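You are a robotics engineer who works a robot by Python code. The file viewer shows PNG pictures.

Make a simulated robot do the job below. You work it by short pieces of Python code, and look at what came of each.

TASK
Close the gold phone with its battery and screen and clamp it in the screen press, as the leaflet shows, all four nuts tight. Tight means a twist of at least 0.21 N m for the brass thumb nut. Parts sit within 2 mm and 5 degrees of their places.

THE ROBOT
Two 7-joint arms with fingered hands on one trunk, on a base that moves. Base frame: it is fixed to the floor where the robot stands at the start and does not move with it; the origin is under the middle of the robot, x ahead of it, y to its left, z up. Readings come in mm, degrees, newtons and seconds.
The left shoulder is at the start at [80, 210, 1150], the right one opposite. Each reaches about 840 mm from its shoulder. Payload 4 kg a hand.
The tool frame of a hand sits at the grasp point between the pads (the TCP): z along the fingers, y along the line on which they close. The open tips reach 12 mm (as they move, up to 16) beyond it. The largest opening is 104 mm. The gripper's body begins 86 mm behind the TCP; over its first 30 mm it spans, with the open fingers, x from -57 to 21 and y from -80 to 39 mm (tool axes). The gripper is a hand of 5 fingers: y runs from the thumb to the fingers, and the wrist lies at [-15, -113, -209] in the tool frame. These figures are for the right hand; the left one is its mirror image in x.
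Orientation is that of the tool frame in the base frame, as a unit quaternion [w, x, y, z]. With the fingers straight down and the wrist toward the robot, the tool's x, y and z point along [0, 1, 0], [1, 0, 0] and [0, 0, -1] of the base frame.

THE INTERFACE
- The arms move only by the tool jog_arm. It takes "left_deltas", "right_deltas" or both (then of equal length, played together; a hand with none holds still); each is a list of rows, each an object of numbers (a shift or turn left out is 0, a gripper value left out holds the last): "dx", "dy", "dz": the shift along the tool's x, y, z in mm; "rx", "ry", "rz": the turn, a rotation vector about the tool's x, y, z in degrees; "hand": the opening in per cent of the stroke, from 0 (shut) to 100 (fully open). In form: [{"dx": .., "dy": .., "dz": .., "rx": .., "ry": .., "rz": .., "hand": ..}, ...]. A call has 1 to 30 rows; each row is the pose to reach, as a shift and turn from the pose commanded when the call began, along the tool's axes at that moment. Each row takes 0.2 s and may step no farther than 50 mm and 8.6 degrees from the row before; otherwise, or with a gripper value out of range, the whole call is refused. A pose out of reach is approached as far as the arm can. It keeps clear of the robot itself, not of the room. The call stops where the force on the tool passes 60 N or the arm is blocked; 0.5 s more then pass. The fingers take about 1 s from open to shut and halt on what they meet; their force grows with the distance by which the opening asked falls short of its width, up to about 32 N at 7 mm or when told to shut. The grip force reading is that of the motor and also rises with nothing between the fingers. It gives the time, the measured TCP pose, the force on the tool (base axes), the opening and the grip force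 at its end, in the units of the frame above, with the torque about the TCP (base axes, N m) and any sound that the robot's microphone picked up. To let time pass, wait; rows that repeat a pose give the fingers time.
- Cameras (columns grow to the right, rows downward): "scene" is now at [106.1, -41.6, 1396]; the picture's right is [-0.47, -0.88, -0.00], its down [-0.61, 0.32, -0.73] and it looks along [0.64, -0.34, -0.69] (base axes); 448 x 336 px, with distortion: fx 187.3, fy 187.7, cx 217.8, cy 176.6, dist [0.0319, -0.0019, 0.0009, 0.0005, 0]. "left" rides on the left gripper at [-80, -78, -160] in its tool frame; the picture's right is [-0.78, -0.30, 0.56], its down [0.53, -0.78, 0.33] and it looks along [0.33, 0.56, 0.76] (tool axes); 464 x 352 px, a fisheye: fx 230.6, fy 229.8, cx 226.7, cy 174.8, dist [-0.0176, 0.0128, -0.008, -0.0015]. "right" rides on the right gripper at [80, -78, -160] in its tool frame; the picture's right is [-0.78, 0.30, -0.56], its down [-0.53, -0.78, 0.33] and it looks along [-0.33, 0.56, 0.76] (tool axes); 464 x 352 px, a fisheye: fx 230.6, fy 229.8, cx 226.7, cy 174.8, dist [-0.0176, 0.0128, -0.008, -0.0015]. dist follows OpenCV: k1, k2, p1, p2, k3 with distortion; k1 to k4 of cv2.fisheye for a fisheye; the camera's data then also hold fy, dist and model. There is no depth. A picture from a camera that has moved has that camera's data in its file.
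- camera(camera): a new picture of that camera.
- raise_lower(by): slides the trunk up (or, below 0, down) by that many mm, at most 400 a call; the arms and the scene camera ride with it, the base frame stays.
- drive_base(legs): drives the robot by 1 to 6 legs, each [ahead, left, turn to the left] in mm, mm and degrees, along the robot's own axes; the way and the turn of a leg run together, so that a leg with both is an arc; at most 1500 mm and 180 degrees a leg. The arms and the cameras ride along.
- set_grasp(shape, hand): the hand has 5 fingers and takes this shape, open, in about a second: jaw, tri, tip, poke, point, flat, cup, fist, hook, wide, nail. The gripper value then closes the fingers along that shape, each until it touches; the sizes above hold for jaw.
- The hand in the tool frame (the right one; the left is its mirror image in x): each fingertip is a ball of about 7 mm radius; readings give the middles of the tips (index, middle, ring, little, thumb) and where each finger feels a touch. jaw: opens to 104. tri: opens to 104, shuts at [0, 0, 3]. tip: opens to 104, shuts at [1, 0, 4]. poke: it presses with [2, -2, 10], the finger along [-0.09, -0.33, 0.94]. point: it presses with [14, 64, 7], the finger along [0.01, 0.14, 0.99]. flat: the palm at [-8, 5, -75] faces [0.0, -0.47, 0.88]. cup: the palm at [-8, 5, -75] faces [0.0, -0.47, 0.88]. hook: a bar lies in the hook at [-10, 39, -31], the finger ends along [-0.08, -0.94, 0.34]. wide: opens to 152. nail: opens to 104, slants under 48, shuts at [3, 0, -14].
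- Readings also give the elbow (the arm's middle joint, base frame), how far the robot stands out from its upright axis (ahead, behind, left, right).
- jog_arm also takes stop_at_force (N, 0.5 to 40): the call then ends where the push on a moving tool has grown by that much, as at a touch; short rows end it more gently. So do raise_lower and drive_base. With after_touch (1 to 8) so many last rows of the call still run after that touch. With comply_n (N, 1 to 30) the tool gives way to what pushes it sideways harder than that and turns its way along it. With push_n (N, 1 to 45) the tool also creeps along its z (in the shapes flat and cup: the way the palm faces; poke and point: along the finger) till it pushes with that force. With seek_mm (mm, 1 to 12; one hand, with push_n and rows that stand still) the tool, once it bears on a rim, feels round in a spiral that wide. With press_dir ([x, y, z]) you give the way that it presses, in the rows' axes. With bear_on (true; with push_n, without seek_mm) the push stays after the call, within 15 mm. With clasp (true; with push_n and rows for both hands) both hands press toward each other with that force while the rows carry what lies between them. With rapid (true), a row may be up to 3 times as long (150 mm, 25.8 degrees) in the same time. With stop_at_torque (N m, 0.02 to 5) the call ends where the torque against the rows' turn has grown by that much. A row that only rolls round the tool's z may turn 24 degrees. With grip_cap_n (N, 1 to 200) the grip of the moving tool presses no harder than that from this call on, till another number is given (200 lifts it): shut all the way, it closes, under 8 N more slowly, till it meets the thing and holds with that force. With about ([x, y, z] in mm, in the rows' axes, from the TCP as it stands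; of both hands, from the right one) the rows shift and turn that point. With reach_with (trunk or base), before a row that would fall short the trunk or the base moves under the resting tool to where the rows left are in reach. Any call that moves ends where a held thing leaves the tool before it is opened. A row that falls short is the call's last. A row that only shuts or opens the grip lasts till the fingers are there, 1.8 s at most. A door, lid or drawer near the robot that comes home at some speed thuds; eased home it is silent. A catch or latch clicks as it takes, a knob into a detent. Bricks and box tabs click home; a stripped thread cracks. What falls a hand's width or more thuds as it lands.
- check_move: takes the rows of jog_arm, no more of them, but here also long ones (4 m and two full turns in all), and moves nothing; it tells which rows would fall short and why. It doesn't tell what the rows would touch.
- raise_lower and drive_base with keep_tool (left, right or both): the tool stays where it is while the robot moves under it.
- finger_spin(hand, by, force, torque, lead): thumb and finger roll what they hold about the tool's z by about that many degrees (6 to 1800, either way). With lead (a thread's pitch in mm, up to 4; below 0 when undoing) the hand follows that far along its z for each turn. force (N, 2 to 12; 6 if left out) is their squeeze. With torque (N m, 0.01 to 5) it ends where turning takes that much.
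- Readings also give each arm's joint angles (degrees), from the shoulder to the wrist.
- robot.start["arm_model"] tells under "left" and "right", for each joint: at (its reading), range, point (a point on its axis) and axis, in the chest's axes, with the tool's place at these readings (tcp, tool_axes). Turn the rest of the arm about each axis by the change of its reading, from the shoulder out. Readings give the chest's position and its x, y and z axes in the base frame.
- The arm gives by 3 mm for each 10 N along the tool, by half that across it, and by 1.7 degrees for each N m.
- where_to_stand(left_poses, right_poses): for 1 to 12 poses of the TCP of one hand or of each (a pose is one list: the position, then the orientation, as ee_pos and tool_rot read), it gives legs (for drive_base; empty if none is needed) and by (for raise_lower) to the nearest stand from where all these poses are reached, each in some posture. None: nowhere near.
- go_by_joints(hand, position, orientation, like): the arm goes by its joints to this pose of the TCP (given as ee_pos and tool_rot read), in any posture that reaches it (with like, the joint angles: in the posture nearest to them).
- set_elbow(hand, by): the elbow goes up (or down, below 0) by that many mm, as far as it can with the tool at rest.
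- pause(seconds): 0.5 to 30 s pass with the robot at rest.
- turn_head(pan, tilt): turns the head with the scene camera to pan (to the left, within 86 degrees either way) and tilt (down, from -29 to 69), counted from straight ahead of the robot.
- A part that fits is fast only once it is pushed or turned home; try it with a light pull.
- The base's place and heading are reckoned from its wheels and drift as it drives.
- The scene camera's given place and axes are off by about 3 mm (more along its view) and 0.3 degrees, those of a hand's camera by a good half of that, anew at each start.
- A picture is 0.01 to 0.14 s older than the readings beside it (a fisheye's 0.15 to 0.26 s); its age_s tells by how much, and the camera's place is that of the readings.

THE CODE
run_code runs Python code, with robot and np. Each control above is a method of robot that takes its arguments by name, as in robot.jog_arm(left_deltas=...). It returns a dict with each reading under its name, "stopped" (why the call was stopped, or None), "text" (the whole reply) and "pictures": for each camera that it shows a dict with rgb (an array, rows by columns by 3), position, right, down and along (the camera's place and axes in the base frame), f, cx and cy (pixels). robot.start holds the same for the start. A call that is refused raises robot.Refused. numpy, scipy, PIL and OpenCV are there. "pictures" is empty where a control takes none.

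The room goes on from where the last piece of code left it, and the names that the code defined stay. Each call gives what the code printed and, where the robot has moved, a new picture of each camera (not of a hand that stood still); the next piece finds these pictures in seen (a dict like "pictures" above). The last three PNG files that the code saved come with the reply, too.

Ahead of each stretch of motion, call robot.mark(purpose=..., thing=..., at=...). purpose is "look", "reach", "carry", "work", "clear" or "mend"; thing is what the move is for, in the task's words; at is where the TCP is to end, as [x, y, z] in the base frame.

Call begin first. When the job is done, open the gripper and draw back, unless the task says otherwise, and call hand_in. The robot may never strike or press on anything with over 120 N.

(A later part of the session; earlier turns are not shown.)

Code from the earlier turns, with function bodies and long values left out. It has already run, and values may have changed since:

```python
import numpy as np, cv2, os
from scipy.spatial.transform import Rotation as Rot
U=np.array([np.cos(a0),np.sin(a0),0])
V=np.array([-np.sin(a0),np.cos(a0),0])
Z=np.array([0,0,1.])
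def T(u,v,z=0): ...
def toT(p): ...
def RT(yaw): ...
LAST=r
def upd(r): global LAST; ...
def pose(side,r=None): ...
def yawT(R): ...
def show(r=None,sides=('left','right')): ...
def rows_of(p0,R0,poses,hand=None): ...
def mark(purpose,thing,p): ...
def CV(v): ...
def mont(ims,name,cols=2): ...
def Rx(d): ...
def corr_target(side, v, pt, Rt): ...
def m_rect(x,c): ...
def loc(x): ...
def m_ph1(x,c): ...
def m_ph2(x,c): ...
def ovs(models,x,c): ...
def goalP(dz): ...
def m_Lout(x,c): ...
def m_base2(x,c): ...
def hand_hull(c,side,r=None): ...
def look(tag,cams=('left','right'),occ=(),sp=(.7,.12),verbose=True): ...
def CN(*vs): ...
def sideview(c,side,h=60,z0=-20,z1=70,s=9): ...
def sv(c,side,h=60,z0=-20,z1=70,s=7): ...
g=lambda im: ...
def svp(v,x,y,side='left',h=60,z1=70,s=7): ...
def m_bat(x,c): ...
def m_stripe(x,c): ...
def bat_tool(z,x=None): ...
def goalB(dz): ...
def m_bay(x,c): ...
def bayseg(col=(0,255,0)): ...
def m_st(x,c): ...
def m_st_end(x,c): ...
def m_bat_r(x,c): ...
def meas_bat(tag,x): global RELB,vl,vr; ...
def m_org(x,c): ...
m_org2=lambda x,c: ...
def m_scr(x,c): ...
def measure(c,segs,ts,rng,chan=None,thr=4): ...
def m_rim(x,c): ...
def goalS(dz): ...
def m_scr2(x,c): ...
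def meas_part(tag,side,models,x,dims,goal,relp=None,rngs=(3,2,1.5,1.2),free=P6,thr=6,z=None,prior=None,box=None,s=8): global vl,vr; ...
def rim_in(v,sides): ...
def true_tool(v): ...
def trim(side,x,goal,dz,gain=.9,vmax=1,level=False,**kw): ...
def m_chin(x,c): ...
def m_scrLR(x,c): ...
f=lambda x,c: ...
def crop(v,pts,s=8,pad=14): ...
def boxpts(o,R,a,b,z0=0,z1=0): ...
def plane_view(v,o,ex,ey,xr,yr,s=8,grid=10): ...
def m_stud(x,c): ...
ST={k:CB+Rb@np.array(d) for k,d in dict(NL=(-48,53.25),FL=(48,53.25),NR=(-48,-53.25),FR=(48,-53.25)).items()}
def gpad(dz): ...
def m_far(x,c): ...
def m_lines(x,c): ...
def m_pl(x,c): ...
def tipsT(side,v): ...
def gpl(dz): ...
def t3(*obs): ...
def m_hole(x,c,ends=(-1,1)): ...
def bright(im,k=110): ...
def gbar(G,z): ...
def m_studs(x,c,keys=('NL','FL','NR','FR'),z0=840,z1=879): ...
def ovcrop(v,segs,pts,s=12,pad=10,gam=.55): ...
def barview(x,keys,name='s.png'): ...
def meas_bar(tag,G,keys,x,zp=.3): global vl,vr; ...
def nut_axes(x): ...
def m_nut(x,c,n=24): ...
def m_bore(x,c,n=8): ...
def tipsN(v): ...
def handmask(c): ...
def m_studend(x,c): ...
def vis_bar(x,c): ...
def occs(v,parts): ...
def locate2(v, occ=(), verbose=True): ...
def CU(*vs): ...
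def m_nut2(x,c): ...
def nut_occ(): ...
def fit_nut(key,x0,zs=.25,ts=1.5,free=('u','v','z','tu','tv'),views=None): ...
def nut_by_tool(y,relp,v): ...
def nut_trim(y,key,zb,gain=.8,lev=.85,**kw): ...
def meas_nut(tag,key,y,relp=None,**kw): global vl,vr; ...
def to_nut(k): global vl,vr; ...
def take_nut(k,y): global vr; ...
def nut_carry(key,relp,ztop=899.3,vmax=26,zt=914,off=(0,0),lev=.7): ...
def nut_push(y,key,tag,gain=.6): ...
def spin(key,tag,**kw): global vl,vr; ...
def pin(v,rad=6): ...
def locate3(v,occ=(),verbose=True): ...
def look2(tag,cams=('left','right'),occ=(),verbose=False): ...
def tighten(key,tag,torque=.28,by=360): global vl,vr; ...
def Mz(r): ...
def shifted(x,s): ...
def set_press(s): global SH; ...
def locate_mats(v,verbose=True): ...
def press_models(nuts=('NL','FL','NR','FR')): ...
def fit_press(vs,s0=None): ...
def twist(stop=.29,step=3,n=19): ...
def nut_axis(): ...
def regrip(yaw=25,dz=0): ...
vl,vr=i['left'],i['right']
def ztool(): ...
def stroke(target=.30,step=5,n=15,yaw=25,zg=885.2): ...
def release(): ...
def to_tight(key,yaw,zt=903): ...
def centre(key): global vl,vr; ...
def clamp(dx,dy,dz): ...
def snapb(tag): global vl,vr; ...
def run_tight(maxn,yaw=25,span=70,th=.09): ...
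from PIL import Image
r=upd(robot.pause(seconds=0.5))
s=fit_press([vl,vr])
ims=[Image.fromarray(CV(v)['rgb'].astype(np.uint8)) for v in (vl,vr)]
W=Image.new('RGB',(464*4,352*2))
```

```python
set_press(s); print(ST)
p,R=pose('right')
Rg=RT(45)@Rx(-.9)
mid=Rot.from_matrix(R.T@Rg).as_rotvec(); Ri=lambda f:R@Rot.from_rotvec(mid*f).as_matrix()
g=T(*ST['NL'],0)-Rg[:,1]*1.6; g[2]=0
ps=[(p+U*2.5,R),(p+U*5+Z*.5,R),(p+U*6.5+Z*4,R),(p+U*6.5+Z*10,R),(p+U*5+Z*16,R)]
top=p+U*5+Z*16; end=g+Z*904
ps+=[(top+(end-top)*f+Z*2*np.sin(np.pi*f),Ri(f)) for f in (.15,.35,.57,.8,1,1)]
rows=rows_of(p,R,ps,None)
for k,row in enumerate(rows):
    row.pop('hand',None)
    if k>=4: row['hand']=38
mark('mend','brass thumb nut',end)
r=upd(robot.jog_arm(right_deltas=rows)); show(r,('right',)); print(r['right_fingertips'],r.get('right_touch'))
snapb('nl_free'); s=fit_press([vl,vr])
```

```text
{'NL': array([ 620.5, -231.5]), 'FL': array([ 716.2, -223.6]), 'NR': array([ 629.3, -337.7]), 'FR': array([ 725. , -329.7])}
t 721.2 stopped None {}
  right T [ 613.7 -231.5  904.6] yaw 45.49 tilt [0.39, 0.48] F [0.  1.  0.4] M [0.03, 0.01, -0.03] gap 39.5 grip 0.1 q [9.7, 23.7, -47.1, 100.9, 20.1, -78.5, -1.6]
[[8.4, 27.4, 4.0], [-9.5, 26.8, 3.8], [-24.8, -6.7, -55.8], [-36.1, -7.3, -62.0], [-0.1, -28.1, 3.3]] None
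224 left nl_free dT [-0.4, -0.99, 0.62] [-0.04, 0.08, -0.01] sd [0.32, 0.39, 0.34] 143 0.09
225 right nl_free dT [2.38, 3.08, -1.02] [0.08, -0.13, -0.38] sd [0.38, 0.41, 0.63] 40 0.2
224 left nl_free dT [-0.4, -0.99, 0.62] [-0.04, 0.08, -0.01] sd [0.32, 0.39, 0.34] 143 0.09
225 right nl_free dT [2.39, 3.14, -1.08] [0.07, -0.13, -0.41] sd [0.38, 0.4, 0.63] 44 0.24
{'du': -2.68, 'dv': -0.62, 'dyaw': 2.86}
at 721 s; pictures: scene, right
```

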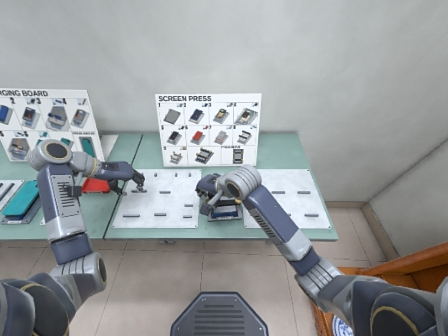

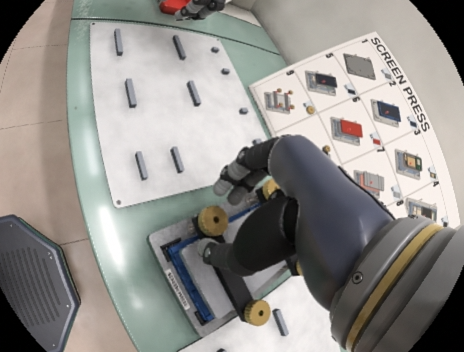

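```python
set_press(s); print(ST)
d=centre('NL')
p,R=pose('right'); print(toT(p+R@d))
snapb('nl_free2')
mont([ovcrop(vl,[],[T(*ST[k],860) for k in ST],7,pad=30,gam=.8),ovcrop(vr,[],[T(*ST[k],860) for k in ST],5,pad=55,gam=.8)],'now.png')
```

```text
{'NL': array([ 621.1, -231.4]), 'FL': array([ 716.7, -222.6]), 'NR': array([ 630.9, -337.4]), 'FR': array([ 726.5, -328.7])}
{'u': 618.84, 'v': -233.93, 'z': 888.0, 'tu': 0.0, 'tv': 0.0} [(43, 0.1), (16, 0.14)]
  nut top in tool [-5.3  3.9 16.3] tips [[8.4, 27.4, 4.0], [-9.5, 26.8, 3.8], [-0.1, -28.1, 3.3]] None
[ 620.3 -232.4  888.4]
228 left nl_free2 dT [-0.41, -0.98, 0.61] [-0.05, 0.08, -0.01] sd [0.32, 0.39, 0.34] 143 0.09
229 right nl_free2 dT [2.38, 3.09, -1.02] [0.08, -0.13, -0.39] sd [0.38, 0.41, 0.63] 41 0.21
at 721 s; pictures: s.png, now.png
```

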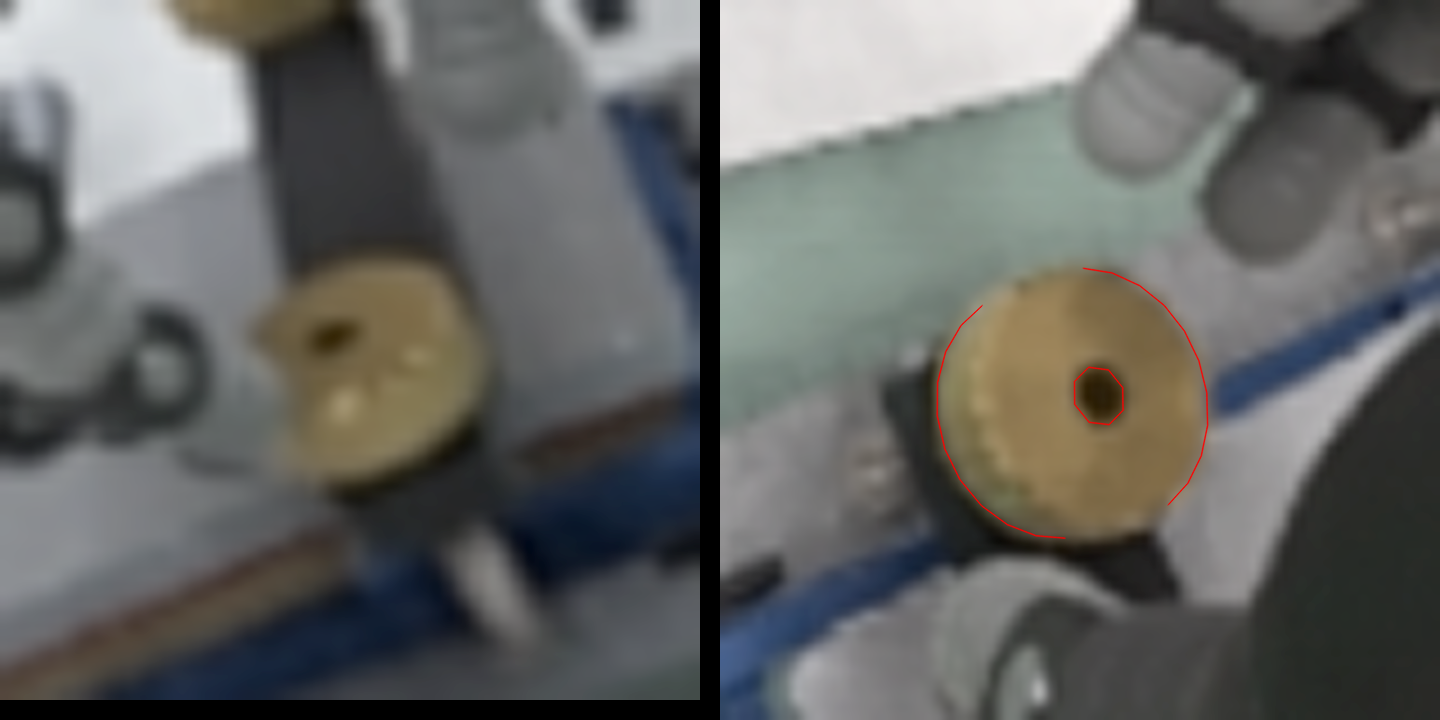

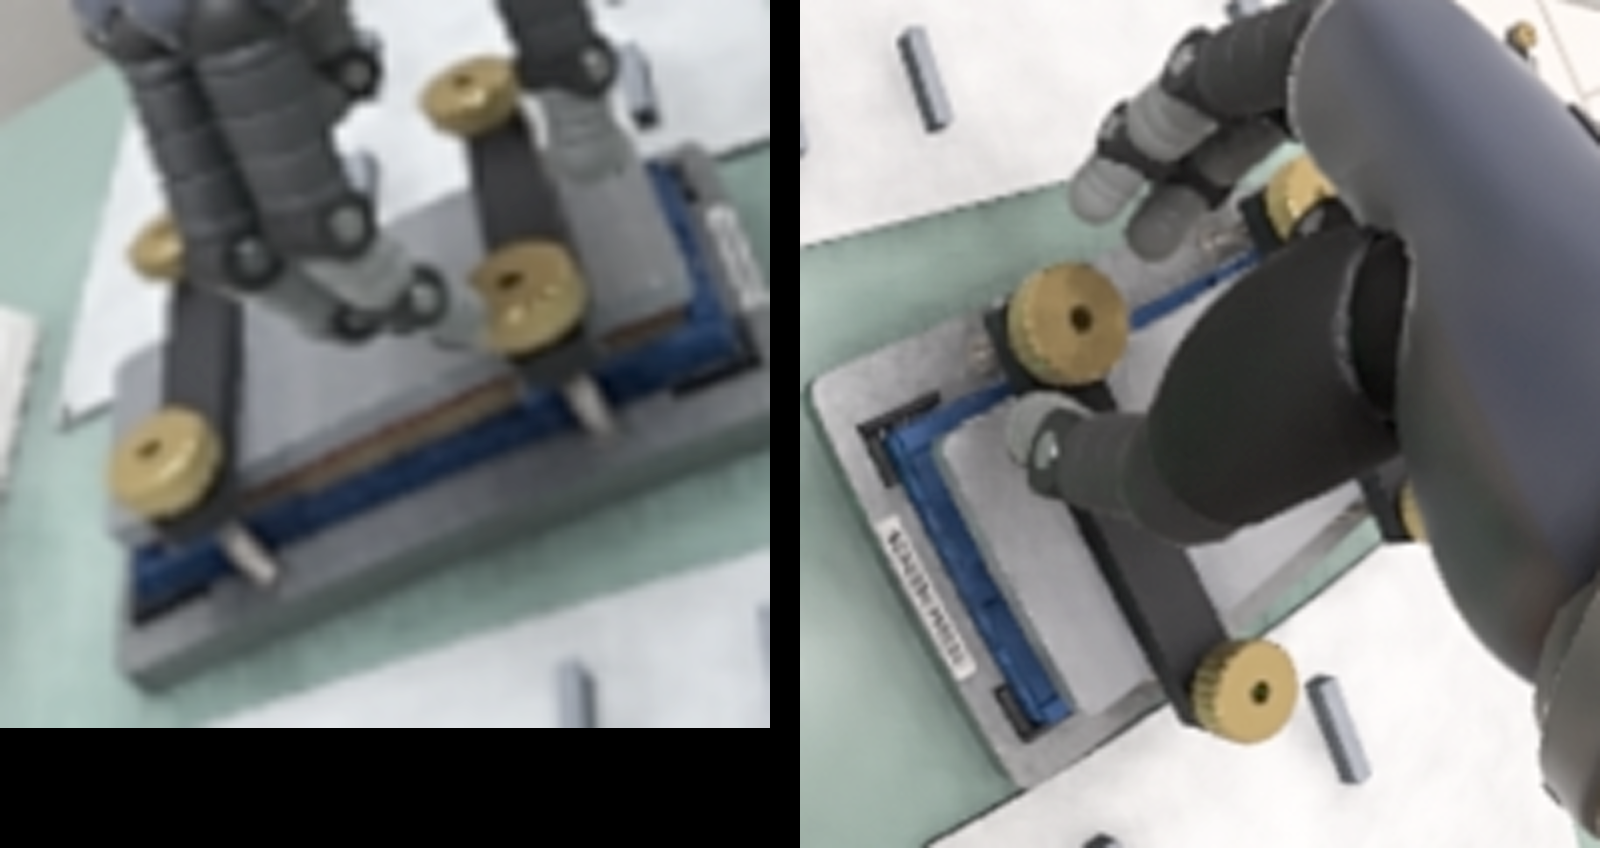

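```python
p,R=pose('right')
sh=[(-3,1,2),(-5.3,2,7),(-5.6,2.1,12),(-5.6,2.1,16.5),(-5.6,2.1,18.6),(-5.6,2.1,19),(-5.6,2.1,19)]
mark('mend','brass thumb nut',p+R@np.array(sh[-1]))
r=upd(robot.jog_arm(right_deltas=[dict(dx=a,dy=b,dz=c) for a,b,c in sh])); show(r,('right',))
d=centre('NL')
```

```text
t 722.6 stopped None {}
  right T [ 620.4 -233.6  885.1] yaw 45.14 tilt [0.36, 0.37] F [ 0.4  0.4 -0.1] M [0.01, 0.0, -0.02] gap 39.5 grip 0.1 q [10.5, 22.1, -47.1, 98.3, 19.8, -75.1, -3.6]
{'u': 619.66, 'v': -233.29, 'z': 888.0, 'tu': 0.0, 'tv': 0.0} [(46, 0.15), (16, 0.17)]
  nut top in tool [-0.4  2.3 -2.1] tips [[8.4, 27.4, 4.0], [-9.5, 26.8, 3.8], [-0.1, -28.1, 3.3]] None
at 723 s; pictures: scene, right, s.png
```

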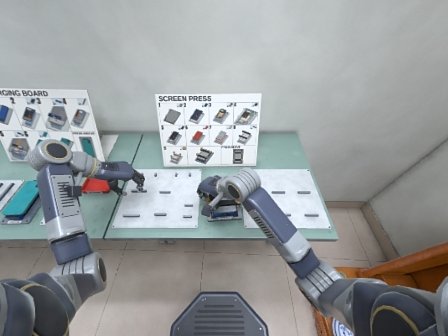

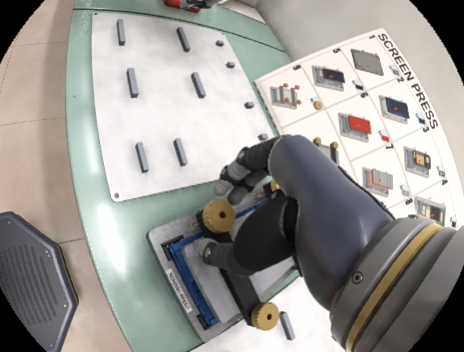

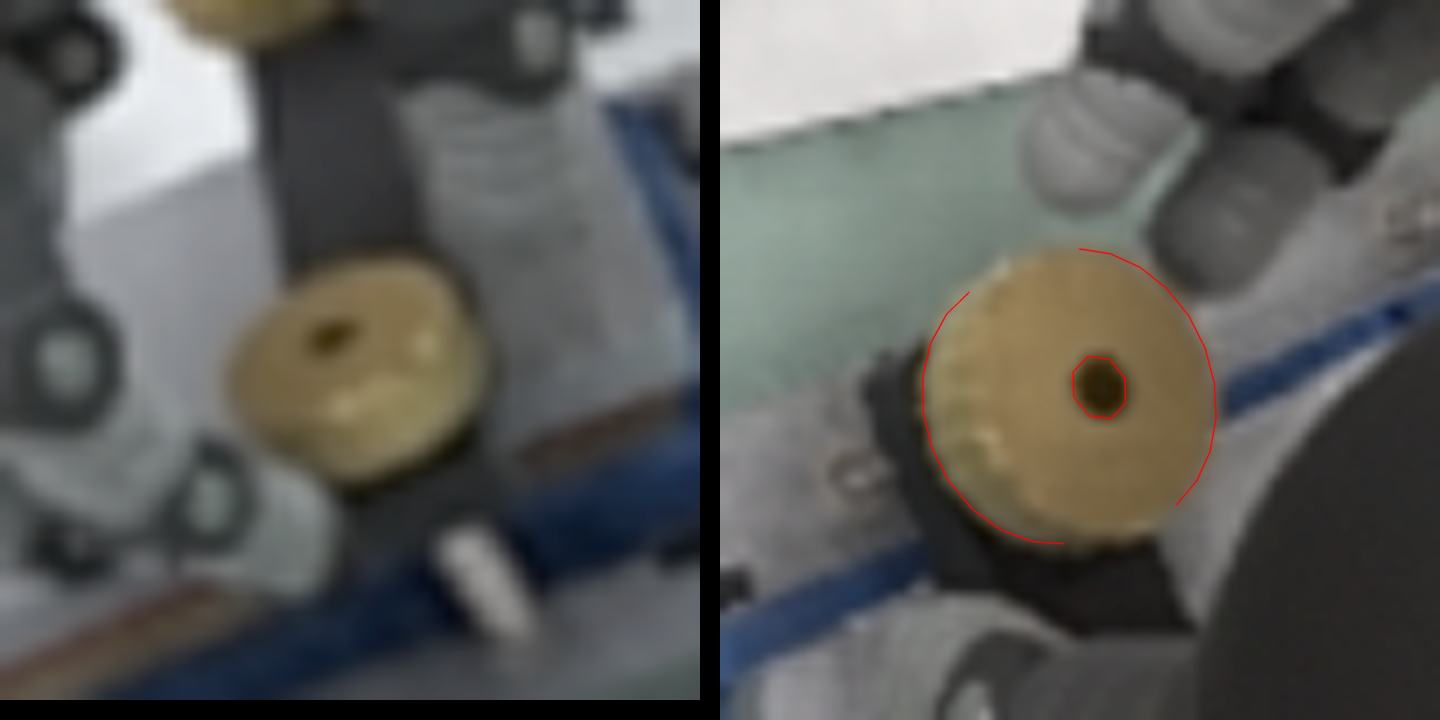

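```python
mark('work','brass thumb nut',pose('right')[0])
r=clamp(-1.0,.4,0)
if np.linalg.norm(r['right_force'])<6:
    r=twist(stop=.26-float(np.clip(Mz(r),-.03,.05))*.6,step=3,n=20)
    if r['stopped'] and 'torque' in r['stopped'] and Mz(r)>.24:
        r=release(); show(r,('right',))
```

```text
t 724.3 stopped None {}
  right T [ 620.  -233.2  884. ] yaw 45.39 tilt [0.5, 0.44] F [-0.2  0.9 -0.5] M [0.07, -0.01, 0.01] gap 20.1 grip 24.1 q [10.5, 22.1, -47.0, 98.1, 19.9, -75.0, -3.9]
   [[9.5, 18.3, 3.6], [-9.7, 16.4, 2.6], [0.5, -16.1, 2.4]] [[6.7, 14.3, 3.8], [-7.1, 13.0, 2.9], None, None, [-0.1, -11.5, 3.2]]
t 727.2 stopped stopped in row 11 (right hand): the torque grew by the amount asked; the commanded pose is now the measured one {}
  right T [ 619.8 -236.2  884.7] yaw 17.35 tilt [0.79, 0.19] F [ 0.5 -1.5 -0.5] M [-0.01, -0.06, 0.32] gap 17.0 grip 30.1 q [0.8, 20.1, -46.1, 99.8, -4.0, -80.5, 30.1]
  about [0.4 1.9 3. ] turned 28.0 [[7.7, 17.9, 5.2], [-8.9, 15.4, 3.7], [-3.6, -15.4, 1.8]] [[6.8, 14.7, 3.3], [-7.0, 10.5, 3.4], None, None, [-2.0, -11.2, 2.5]]
["right joints allow a turn about the tool's z of: [70.0, -210.0]", 'stopped in row 11 (right hand): the torque grew by the amount asked; the commanded pose is now the measured one']
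t 728.8 stopped None {}
  right T [ 619.5 -235.8  885.1] yaw 16.78 tilt [0.63, 0.15] F [ 0.4 -0.5  0.9] M [-0.01, -0.02, 0.02] gap 34.7 grip 0.0 q [0.5, 20.3, -46.1, 99.7, -4.2, -80.9, 30.8]
at 729 s; pictures: scene, right
```

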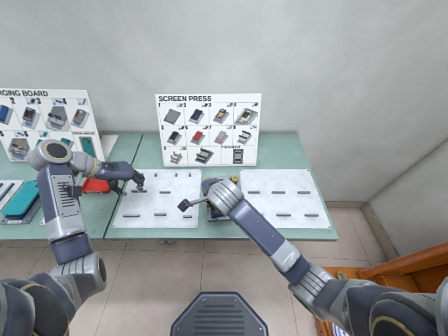

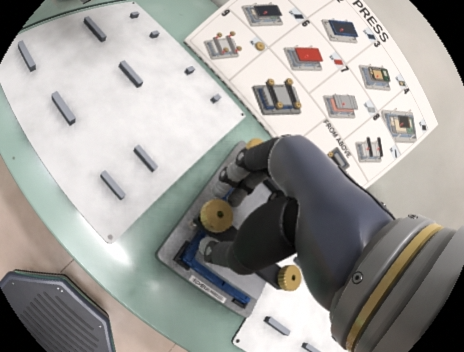

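```python
snapb('nl_done'); s=fit_press([vl,vr]); set_press(s); print(ST)
d=to_tight('NR',25)
```

```text
232 left nl_done dT [-0.57, -0.82, 0.63] [-0.07, 0.09, -0.01] sd [0.32, 0.38, 0.33] 144 0.08
233 right nl_done dT [1.21, 0.71, -1.55] [0.08, 0.01, 0.03] sd [0.32, 0.25, 0.3] 97 0.05
232 left nl_done dT [-0.57, -0.82, 0.63] [-0.07, 0.09, -0.01] sd [0.32, 0.38, 0.33] 144 0.08
233 right nl_done dT [1.21, 0.71, -1.55] [0.08, 0.01, 0.03] sd [0.32, 0.25, 0.3] 97 0.05
{'du': -3.72, 'dv': -1.17, 'dyaw': 2.41}
{'NL': array([ 620.4, -231.5]), 'FL': array([ 716.1, -223.5]), 'NR': array([ 629.4, -337.7]), 'FR': array([ 725. , -329.6])}
t 732.0 stopped None {}
  right T [ 628.2 -336.4  885.7] yaw 24.93 tilt [0.98, 0.39] F [-0.4 -0.5  0.6] M [0.01, 0.02, 0.01] gap 38.3 grip 0.0 q [19.3, 10.2, -38.9, 107.8, 8.6, -77.4, -2.5]
{'u': 627.69, 'v': -338.73, 'z': 888.0, 'tu': 0.0, 'tv': 0.0} [(44, 0.09), (16, 0.16)]
  nut top in tool [-1.4  0.6 -3. ] tips [[8.2, 27.2, 3.8], [-7.6, 26.8, 4.4], [0.0, -27.4, 2.8]] None
at 732 s; pictures: scene, right, s.png
```

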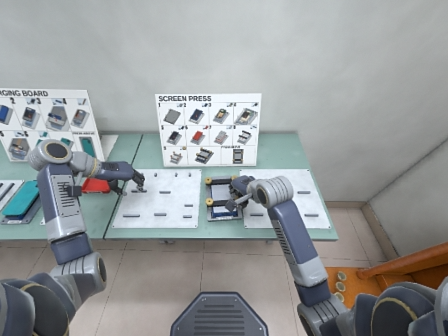

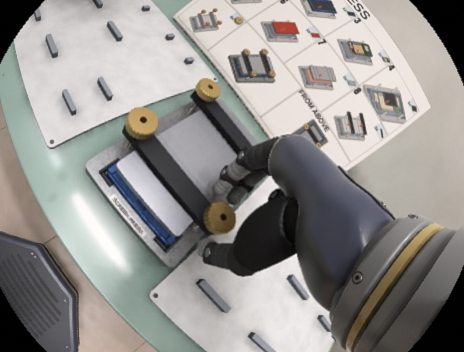

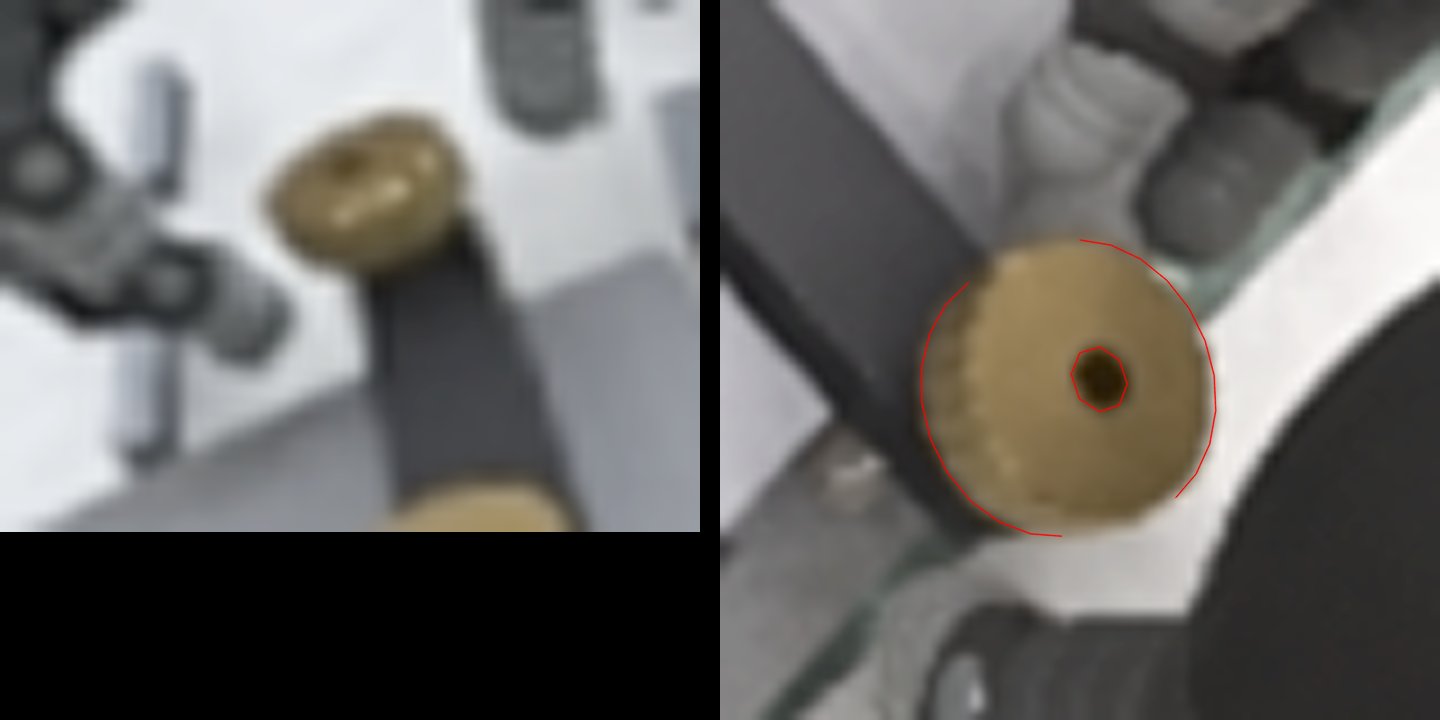

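```python
mark('work','brass thumb nut',pose('right')[0])
r=clamp(-1.8,-1.1,.2)
if np.linalg.norm(r['right_force'])<6:
    r=twist(stop=.26-float(np.clip(Mz(r),-.03,.05))*.6,step=3,n=20)
    if r['stopped'] and 'torque' in r['stopped'] and Mz(r)>.24:
        r=release(); show(r,('right',))
```

```text
t 733.9 stopped None {}
  right T [ 628.8 -339.4  884.4] yaw 24.76 tilt [0.98, 0.39] F [ 1.4 -0.7 -0.9] M [0.02, -0.03, -0.01] gap 16.5 grip 30.2 q [19.6, 9.9, -38.7, 107.8, 8.7, -77.2, -3.0]
   [[8.0, 18.1, 3.3], [-8.0, 17.2, 3.9], [1.1, -16.3, 2.6]] [[7.0, 14.2, 3.8], [-6.0, 13.2, 4.5], None, None, [0.8, -11.8, 3.8]]
t 739.6 stopped None {}
  right T [ 631.5 -346.2  885.1] yaw -35.94 tilt [1.02, -0.99] F [  4.  -15.4  -0.2] M [-0.01, -0.01, -0.08] gap 7.1 grip 30.3 q [-2.0, 20.8, -41.3, 98.0, -25.0, -104.1, 70.1]
  about [0.5 1.7 3. ] turned 60.7 [[7.7, 10.9, 5.2], [-12.2, 6.9, 2.0], [-9.0, 2.7, -3.6]] [[8.1, 6.9, 3.9], None, None, None, [-10.4, 1.8, 0.2]]
["right joints allow a turn about the tool's z of: [20.0, -260.0]"]
at 740 s; pictures: scene, right
```

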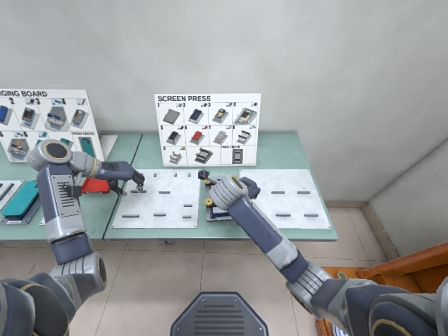

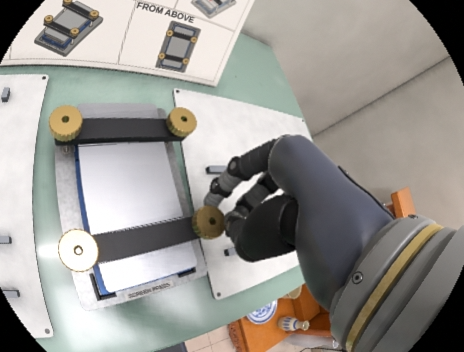

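```python
print(LAST['text'])
snapb('nr_slip')
s=fit_press([vl,vr]); s=fit_press([vl,vr],s)
ims=[Image.fromarray(CV(v)['rgb'].astype(np.uint8)) for v in (vl,vr)]
W=Image.new('RGB',(464*4,352*2))
for i,im in enumerate(ims): W.paste(im.resize((928,704),Image.LANCZOS),(928*i,0))
W.save('now.png')
mont([ovcrop(vl,[],[T(*ST['NR'],882)],9,pad=50,gam=.8),ovcrop(vr,[],[T(*ST['NR'],885)],7,pad=65,gam=.8)],'s.png')
```

```text
time_s: 739.6
left_ee_pos: [637.5, -71.0, 926.2]
left_tool_rot: [0.0, 0.99, 0.144, 0.0]
left_force: [0.2, 0.4, 0.7]
left_wrist_torque: [0.02, -0.01, -0.03]
left_finger_gap: 32.2
left_grasp_force: 0.1
left_shape: tri
left_fingertips: [[-9.2, 23.1, 3.4], [9.1, 22.3, 4.3], [24.5, -6.6, -56.0], [37.3, -8.7, -61.6], [-0.1, -23.9, 3.0]]
left_joint angles: [42.9, 34.2, -18.6, 84.3, 51.1, -108.7, -70.4]
left_elbow: [364.2, -9.2, 986.6]
right_ee_pos: [564.5, -447.2, 885.1]
right_tool_rot: [0.012, 0.926, 0.378, 0.003]
right_force: [1.4, -15.9, -0.2]
right_wrist_torque: [-0.01, -0.01, -0.08]
right_finger_gap: 7.1
right_grasp_force: 30.3
right_shape: tri
right_fingertips: [[7.7, 10.9, 5.2], [-12.2, 6.9, 2.0], [-24.7, -3.7, -66.1], [-37.0, -4.9, -71.3], [-9.0, 2.7, -3.6]]
right_touch: [[8.1, 6.9, 3.9], -, -, -, [-10.4, 1.8, 0.2]]
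right_joint angles: [-2.0, 20.8, -41.3, 98.0, -25.0, -104.1, 70.1]
right_elbow: [259.9, -540.4, 957.1]
right joints allow a turn about the tool's z of: [20.0, -260.0]
trunk travel left (down, up): [-618.0, 222.0]
robot x, y, heading: [123.8, -289.4, -9.7]
stands out: [535.0, 270.0, 466.0, 288.0]
chest position: [128.0, -296.1, 1242.9]
chest axes: [[0.9863, -0.165, -0.0032], [0.165, 0.9863, 0.0015], [0.0029, -0.002, 1.0]]
head pan, tilt: [0.1, 51.9]
236 left nr_slip dT [0.27, -1.29, 1.1] [0.02, 0.06, -0.05] sd [0.32, 0.36, 0.31] 151 0.09
237 right nr_slip dT [1.02, 0.82, -0.86] [0.24, -0.12, 0.03] sd [0.53, 0.46, 0.38] 51 0.07
236 left nr_slip dT [0.27, -1.3, 1.1] [0.02, 0.06, -0.05] sd [0.32, 0.36, 0.31] 151 0.09
237 right nr_slip dT [1.02, 0.82, -0.86] [0.24, -0.12, 0.03] sd [0.53, 0.46, 0.38] 51 0.07
{'du': -4.12, 'dv': -0.86, 'dyaw': 2.11}
236 left nr_slip dT [0.27, -1.3, 1.1] [0.02, 0.06, -0.05] sd [0.32, 0.36, 0.31] 151 0.09
237 right nr_slip dT [1.02, 0.82, -0.86] [0.24, -0.12, 0.03] sd [0.53, 0.46, 0.38] 51 0.07
{'du': -4.12, 'dv': -0.86, 'dyaw': 2.11}
at 740 s; pictures: now.png, s.png
```

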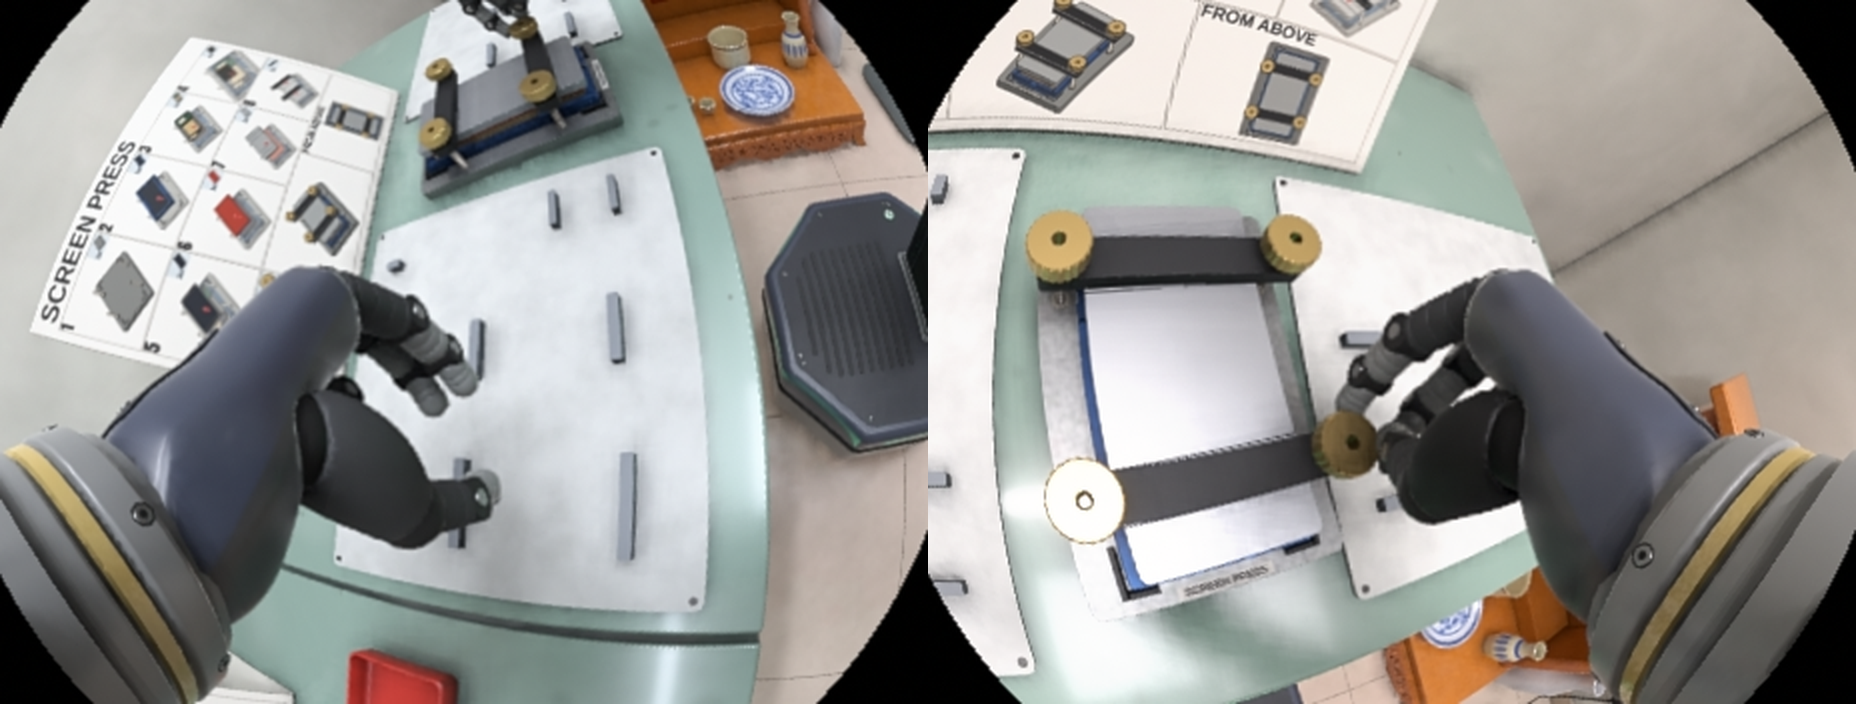

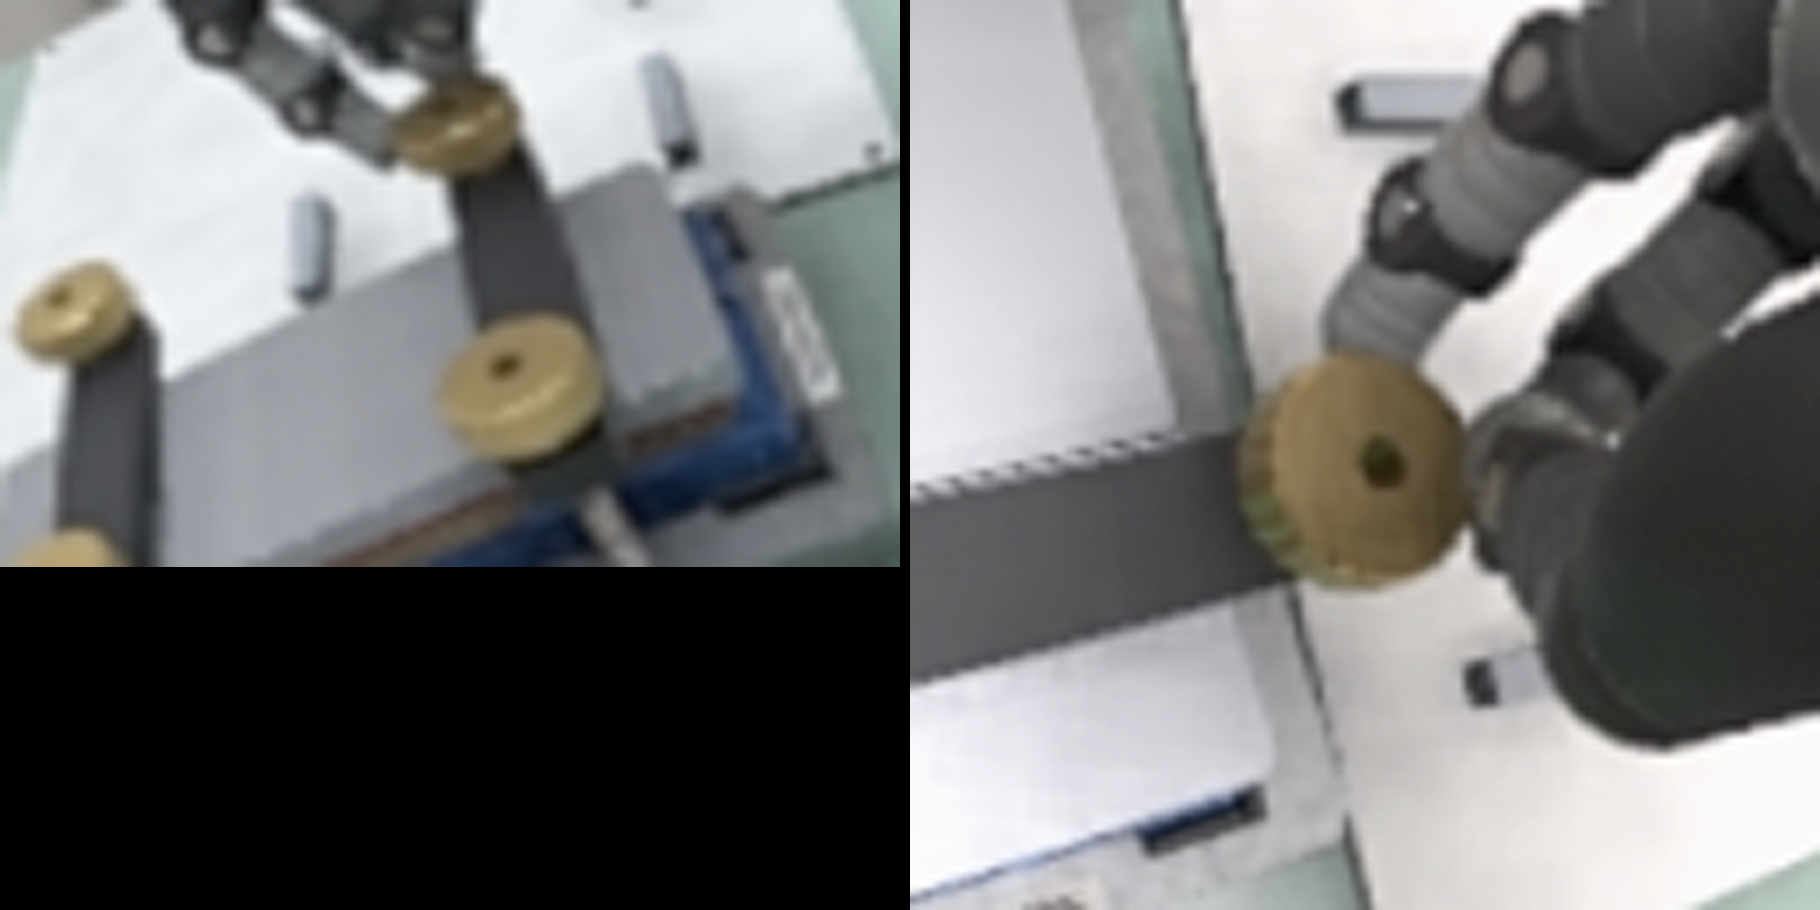

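```python
set_press(s)
p,R=pose('right'); c=T(628.4,-337.6,884.7)
Rg=RT(25)@Rx(-.9)
mid=Rot.from_matrix(R.T@Rg).as_rotvec(); Ri=lambda f:R@Rot.from_rotvec(mid*f).as_matrix()
g=T(*ST['NR'],0)-Rg[:,1]*1.6-V*1.0; g[2]=0
w=lambda a,b,z:c+U*a+V*b+Z*z
ps=[(w(1.5,-5,0),R),(w(3,-10,1),R),(w(3.5,-11.5,6),R),(w(3.5,-11.5,13),R),(w(3,-10,19),R)]
top=ps[-1][0]; end=g+Z*902
ps+=[(top+(end-top)*f+Z*2*np.sin(np.pi*f),Ri(f)) for f in np.linspace(0,1,9)[1:]]+[(end,Rg)]
rows=rows_of(c,R,ps,None)
for k,row in enumerate(rows):
    row.pop('hand',None)
    if k>=4: row['hand']=38
mark('mend','brass thumb nut',g+Z*885.3)
r=upd(robot.jog_arm(right_deltas=rows)); show(r,('right',)); print(r['right_fingertips'],r.get('right_touch'))
ft=r['right_fingertips']
if ft[4][1]<-25 and ft[0][1]>25 and ft[1][1]>24 and np.linalg.norm(r['right_force'])<3:
    d=centre('NR')
    e=d-np.array([-.3,1.8,-2.5]); print(e)
    if np.linalg.norm(e[:2])<6 and 13<e[2]<21:
        sh=[(e[0]*.7,e[1]*.7,2),(e[0],e[1],e[2]*.4),(e[0],e[1],e[2]*.7),(e[0],e[1],e[2]*.93),tuple(e),tuple(e)]
        r=upd(robot.jog_arm(right_deltas=[dict(dx=float(a),dy=float(b),dz=float(c_)) for a,b,c_ in sh])); show(r,('right',))
        d=centre('NR')
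```

```text
t 743.2 stopped None {}
  right T [ 626.5 -339.1  900.7] yaw 25.91 tilt [0.62, 0.71] F [ 0.5  0.2 -0.5] M [0.03, 0.02, 0.02] gap 39.2 grip 0.1 q [19.1, 12.3, -38.0, 109.5, 11.0, -81.0, -2.8]
[[9.3, 27.1, 3.9], [-8.7, 26.9, 4.2], [-24.8, -6.6, -56.0], [-36.9, -8.1, -62.4], [-0.6, -28.2, 3.1]] None
{'u': 627.71, 'v': -338.85, 'z': 888.0, 'tu': 0.0, 'tv': 0.0} [(51, 0.2), (16, 0.18)]
  nut top in tool [ 0.3  1.8 13.9] tips [[9.3, 27.1, 3.9], [-8.7, 26.9, 4.2], [-0.6, -28.2, 3.1]] None
[ 0.6 -0.1 16.4]
t 744.5 stopped None {}
  right T [ 625.9 -337.9  885.6] yaw 25.91 tilt [0.62, 0.71] F [ 0.9 -0.5  0.9] M [-0.02, 0.03, -0.01] gap 39.2 grip 0.1 q [19.4, 10.0, -38.1, 108.0, 10.0, -77.8, -4.1]
{'u': 627.38, 'v': -338.88, 'z': 888.0, 'tu': 0.0, 'tv': 0.0} [(44, 0.09), (16, 0.11)]
  nut top in tool [-1.   2.3 -4.2] tips [[9.3, 27.1, 3.9], [-8.7, 26.9, 4.2], [-0.6, -28.2, 3.1]] None
at 745 s; pictures: scene, right, s.png
```

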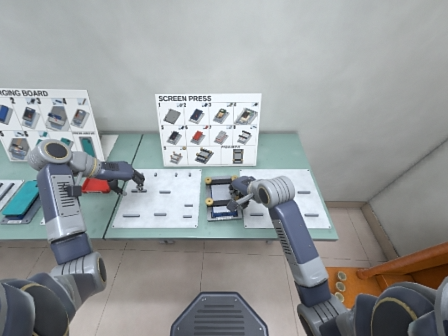

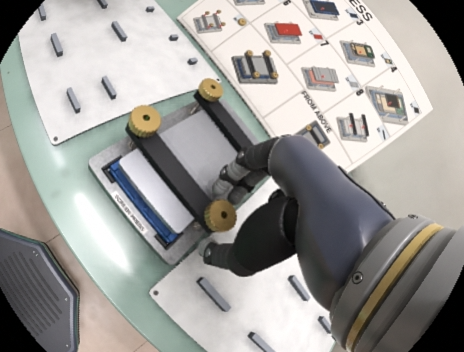

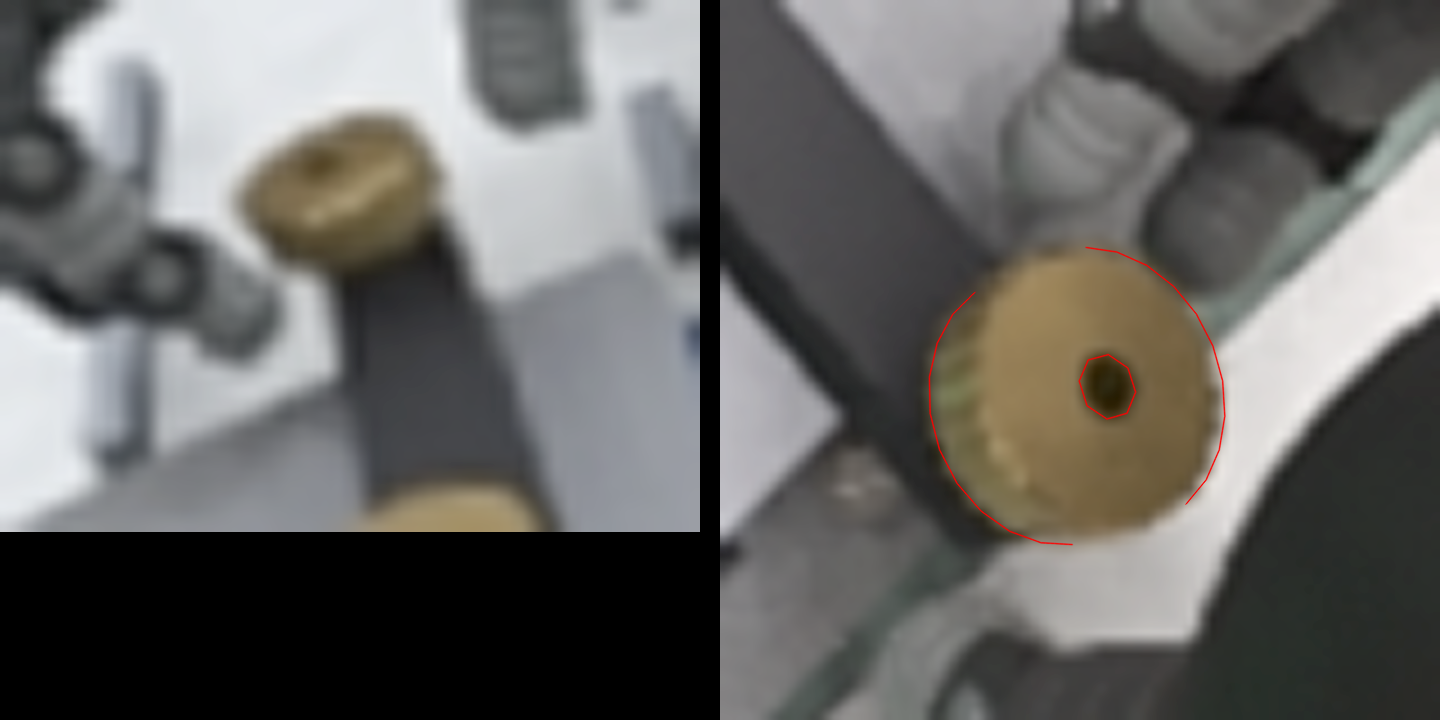

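```python
def cc(t):
    t=np.array(t,float)[:,:2]; A=2*(t[1:]-t[0]); b=(t[1:]**2).sum(1)-(t[0]**2).sum(); return np.linalg.solve(A,b)
def nut_xy(r):
    a=cc([r['right_fingertips'][k] for k in (0,1,4)])
    if r.get('right_touch') and all(r['right_touch'][k] is not None for k in (0,1,4)):
        a=.6*a+.4*cc([r['right_touch'][k] for k in (0,1,4)])
    return a
def careful(goal=.26,maxturn=60,x0=-.6):
    r=LAST; done=0; first=True
    while done<maxturn:
        n_=nut_xy(r); m=Mz(r); ex=float(np.clip((n_[0]-x0)*(.6 if first else .9),-2.5,2.5))
        print('   nut',np.round(n_,1),'Mz',m,'turned',round(done,1),'corr',round(ex,1))
        p,R=pose('right'); y0=yawT(R); ax=R.T@(-Z); st=3; n=5 if first else 4
        rows=[dict(zip(('rx','ry','rz'),map(float,ax*st*(k+1))),dx=ex*min(1,(k+1)/2)) for k in range(n)]
        r=upd(robot.jog_arm(right_deltas=rows,stop_at_torque=float(max(.06,goal+.02-m)),about=[float(np.clip(n_[0],-1.5,1)),1.9,3.])); show(r,('right',))
        print('  ',[r['right_fingertips'][k] for k in (0,1,4)],r.get('right_touch'))
        done+=y0-yawT(pose('right')[1]); first=False
        ok=r.get('right_touch') and all(r['right_touch'][k] is not None for k in (0,1,4))
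        if Mz(r)>=goal or not ok or np.linalg.norm(r['right_force'])>8 or abs(nut_xy(r)[0]-x0)>4.5: break
    print('   end: nut',np.round(nut_xy(r),1),'Mz',Mz(r),'turned',round(done,1))
    return r
mark('work','brass thumb nut',pose('right')[0])
r=clamp(-.3,.4,-.4)
if np.linalg.norm(r['right_force'])<6:
    r=careful()
    r=release(); show(r,('right',))
```

```text
t 745.9 stopped None {}
  right T [ 626.5 -338.7  884.6] yaw 25.91 tilt [0.62, 0.71] F [-1.3 -1.2 -0.7] M [0.0, -0.04, -0.02] gap 21.8 grip 29.5 q [19.4, 10.2, -38.0, 107.9, 10.1, -77.8, -4.1]
   [[7.8, 18.2, 2.9], [-9.1, 17.5, 3.3], [1.0, -15.1, 1.8]] [[7.6, 14.2, 2.7], [-6.1, 14.6, 2.2], None, None, [0.9, -11.3, 2.3]]
   nut [0.2 2.5] Mz -0.02 turned 0 corr 0.5
t 747.5 stopped None {}
  right T [ 625.5 -337.1  884.8] yaw 11.27 tilt [1.06, 0.52] F [-1.  0.  1.] M [-0.01, -0.04, 0.13] gap 19.7 grip 29.9 q [14.6, 9.2, -39.4, 108.8, -3.4, -78.8, 14.8]
   [[9.6, 17.5, 3.1], [-7.1, 18.7, 3.6], [-2.1, -14.2, 2.4]] [[6.8, 13.2, 2.4], [-6.2, 16.2, 3.8], None, None, [-1.5, -11.3, 1.6]]
   nut [-0.9  2.9] Mz 0.13 turned 14.6 corr -0.3
t 748.9 stopped stopped in row 4 (right hand): the torque grew by the amount asked; the commanded pose is now the measured one {}
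  right T [ 626.5 -335.1  885.4] yaw 3.57 tilt [1.25, 0.47] F [1.2 1.3 1.4] M [0.0, -0.02, 0.33] gap 20.9 grip 29.9 q [11.8, 9.6, -40.0, 108.5, -9.5, -80.8, 24.9]
   [[9.1, 17.1, 2.7], [-9.6, 19.1, 2.2], [-2.2, -14.7, 0.6]] [[6.5, 14.4, 2.3], [-7.8, 15.0, 3.5], None, None, [-1.3, -11.1, 1.3]]
   end: nut [-1.6  3. ] Mz 0.33 turned 22.3
t 750.4 stopped None {}
  right T [ 625.9 -336.9  884.2] yaw 3.00 tilt [1.09, 0.45] F [-0.7 -0.1 -0.2] M [0.01, -0.01, -0.02] gap 36.6 grip 0.0 q [11.6, 9.6, -40.0, 108.4, -10.0, -81.1, 25.6]
at 750 s; pictures: scene, right
```

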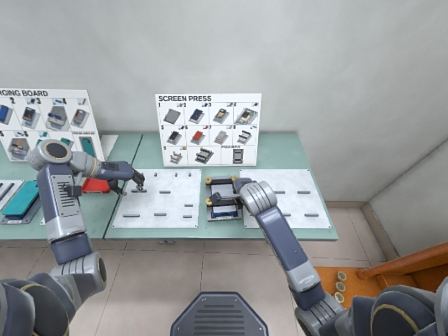

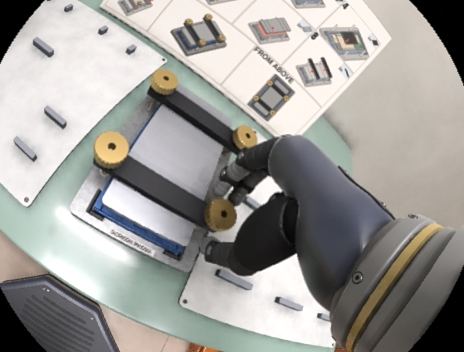

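```python
snapb('nr_done'); s=fit_press([vl,vr]); set_press(s); print(ST)
d=to_tight('FR',25)
```

```text
242 left nr_done dT [-0.43, -0.83, -0.82] [0.02, 0.06, -0.03] sd [0.31, 0.35, 0.31] 150 0.09
243 right nr_done dT [2.43, 2.02, -0.14] [0.05, -0.07, 0.02] sd [0.28, 0.35, 0.32] 61 0.05
242 left nr_done dT [-0.43, -0.83, -0.82] [0.02, 0.06, -0.03] sd [0.31, 0.35, 0.31] 150 0.09
243 right nr_done dT [2.43, 2.02, -0.14] [0.05, -0.07, 0.02] sd [0.28, 0.35, 0.32] 61 0.05
{'du': -3.69, 'dv': -1.06, 'dyaw': 2.34}
{'NL': array([ 620.5, -231.4]), 'FL': array([ 716.2, -223.4]), 'NR': array([ 629.3, -337.5]), 'FR': array([ 725. , -329.6])}
t 753.5 stopped None {}
  right T [ 723.4 -329.6  887.2] yaw 25.34 tilt [0.83, 0.35] F [0.4 0.2 0.6] M [-0.01, -0.05, 0.02] gap 40.1 grip 0.1 q [12.8, 28.8, -35.6, 87.2, 17.2, -72.3, 0.4]
{'u': 724.33, 'v': -331.04, 'z': 888.0, 'tu': 0.0, 'tv': 0.0} [(45, 0.11), (16, 0.23)]
  nut top in tool [-1.   0.5 -1.8] tips [[9.6, 25.3, 4.9], [-9.0, 26.5, 3.9], [-0.4, -28.1, 3.3]] None
at 754 s; pictures: scene, right, s.png
```

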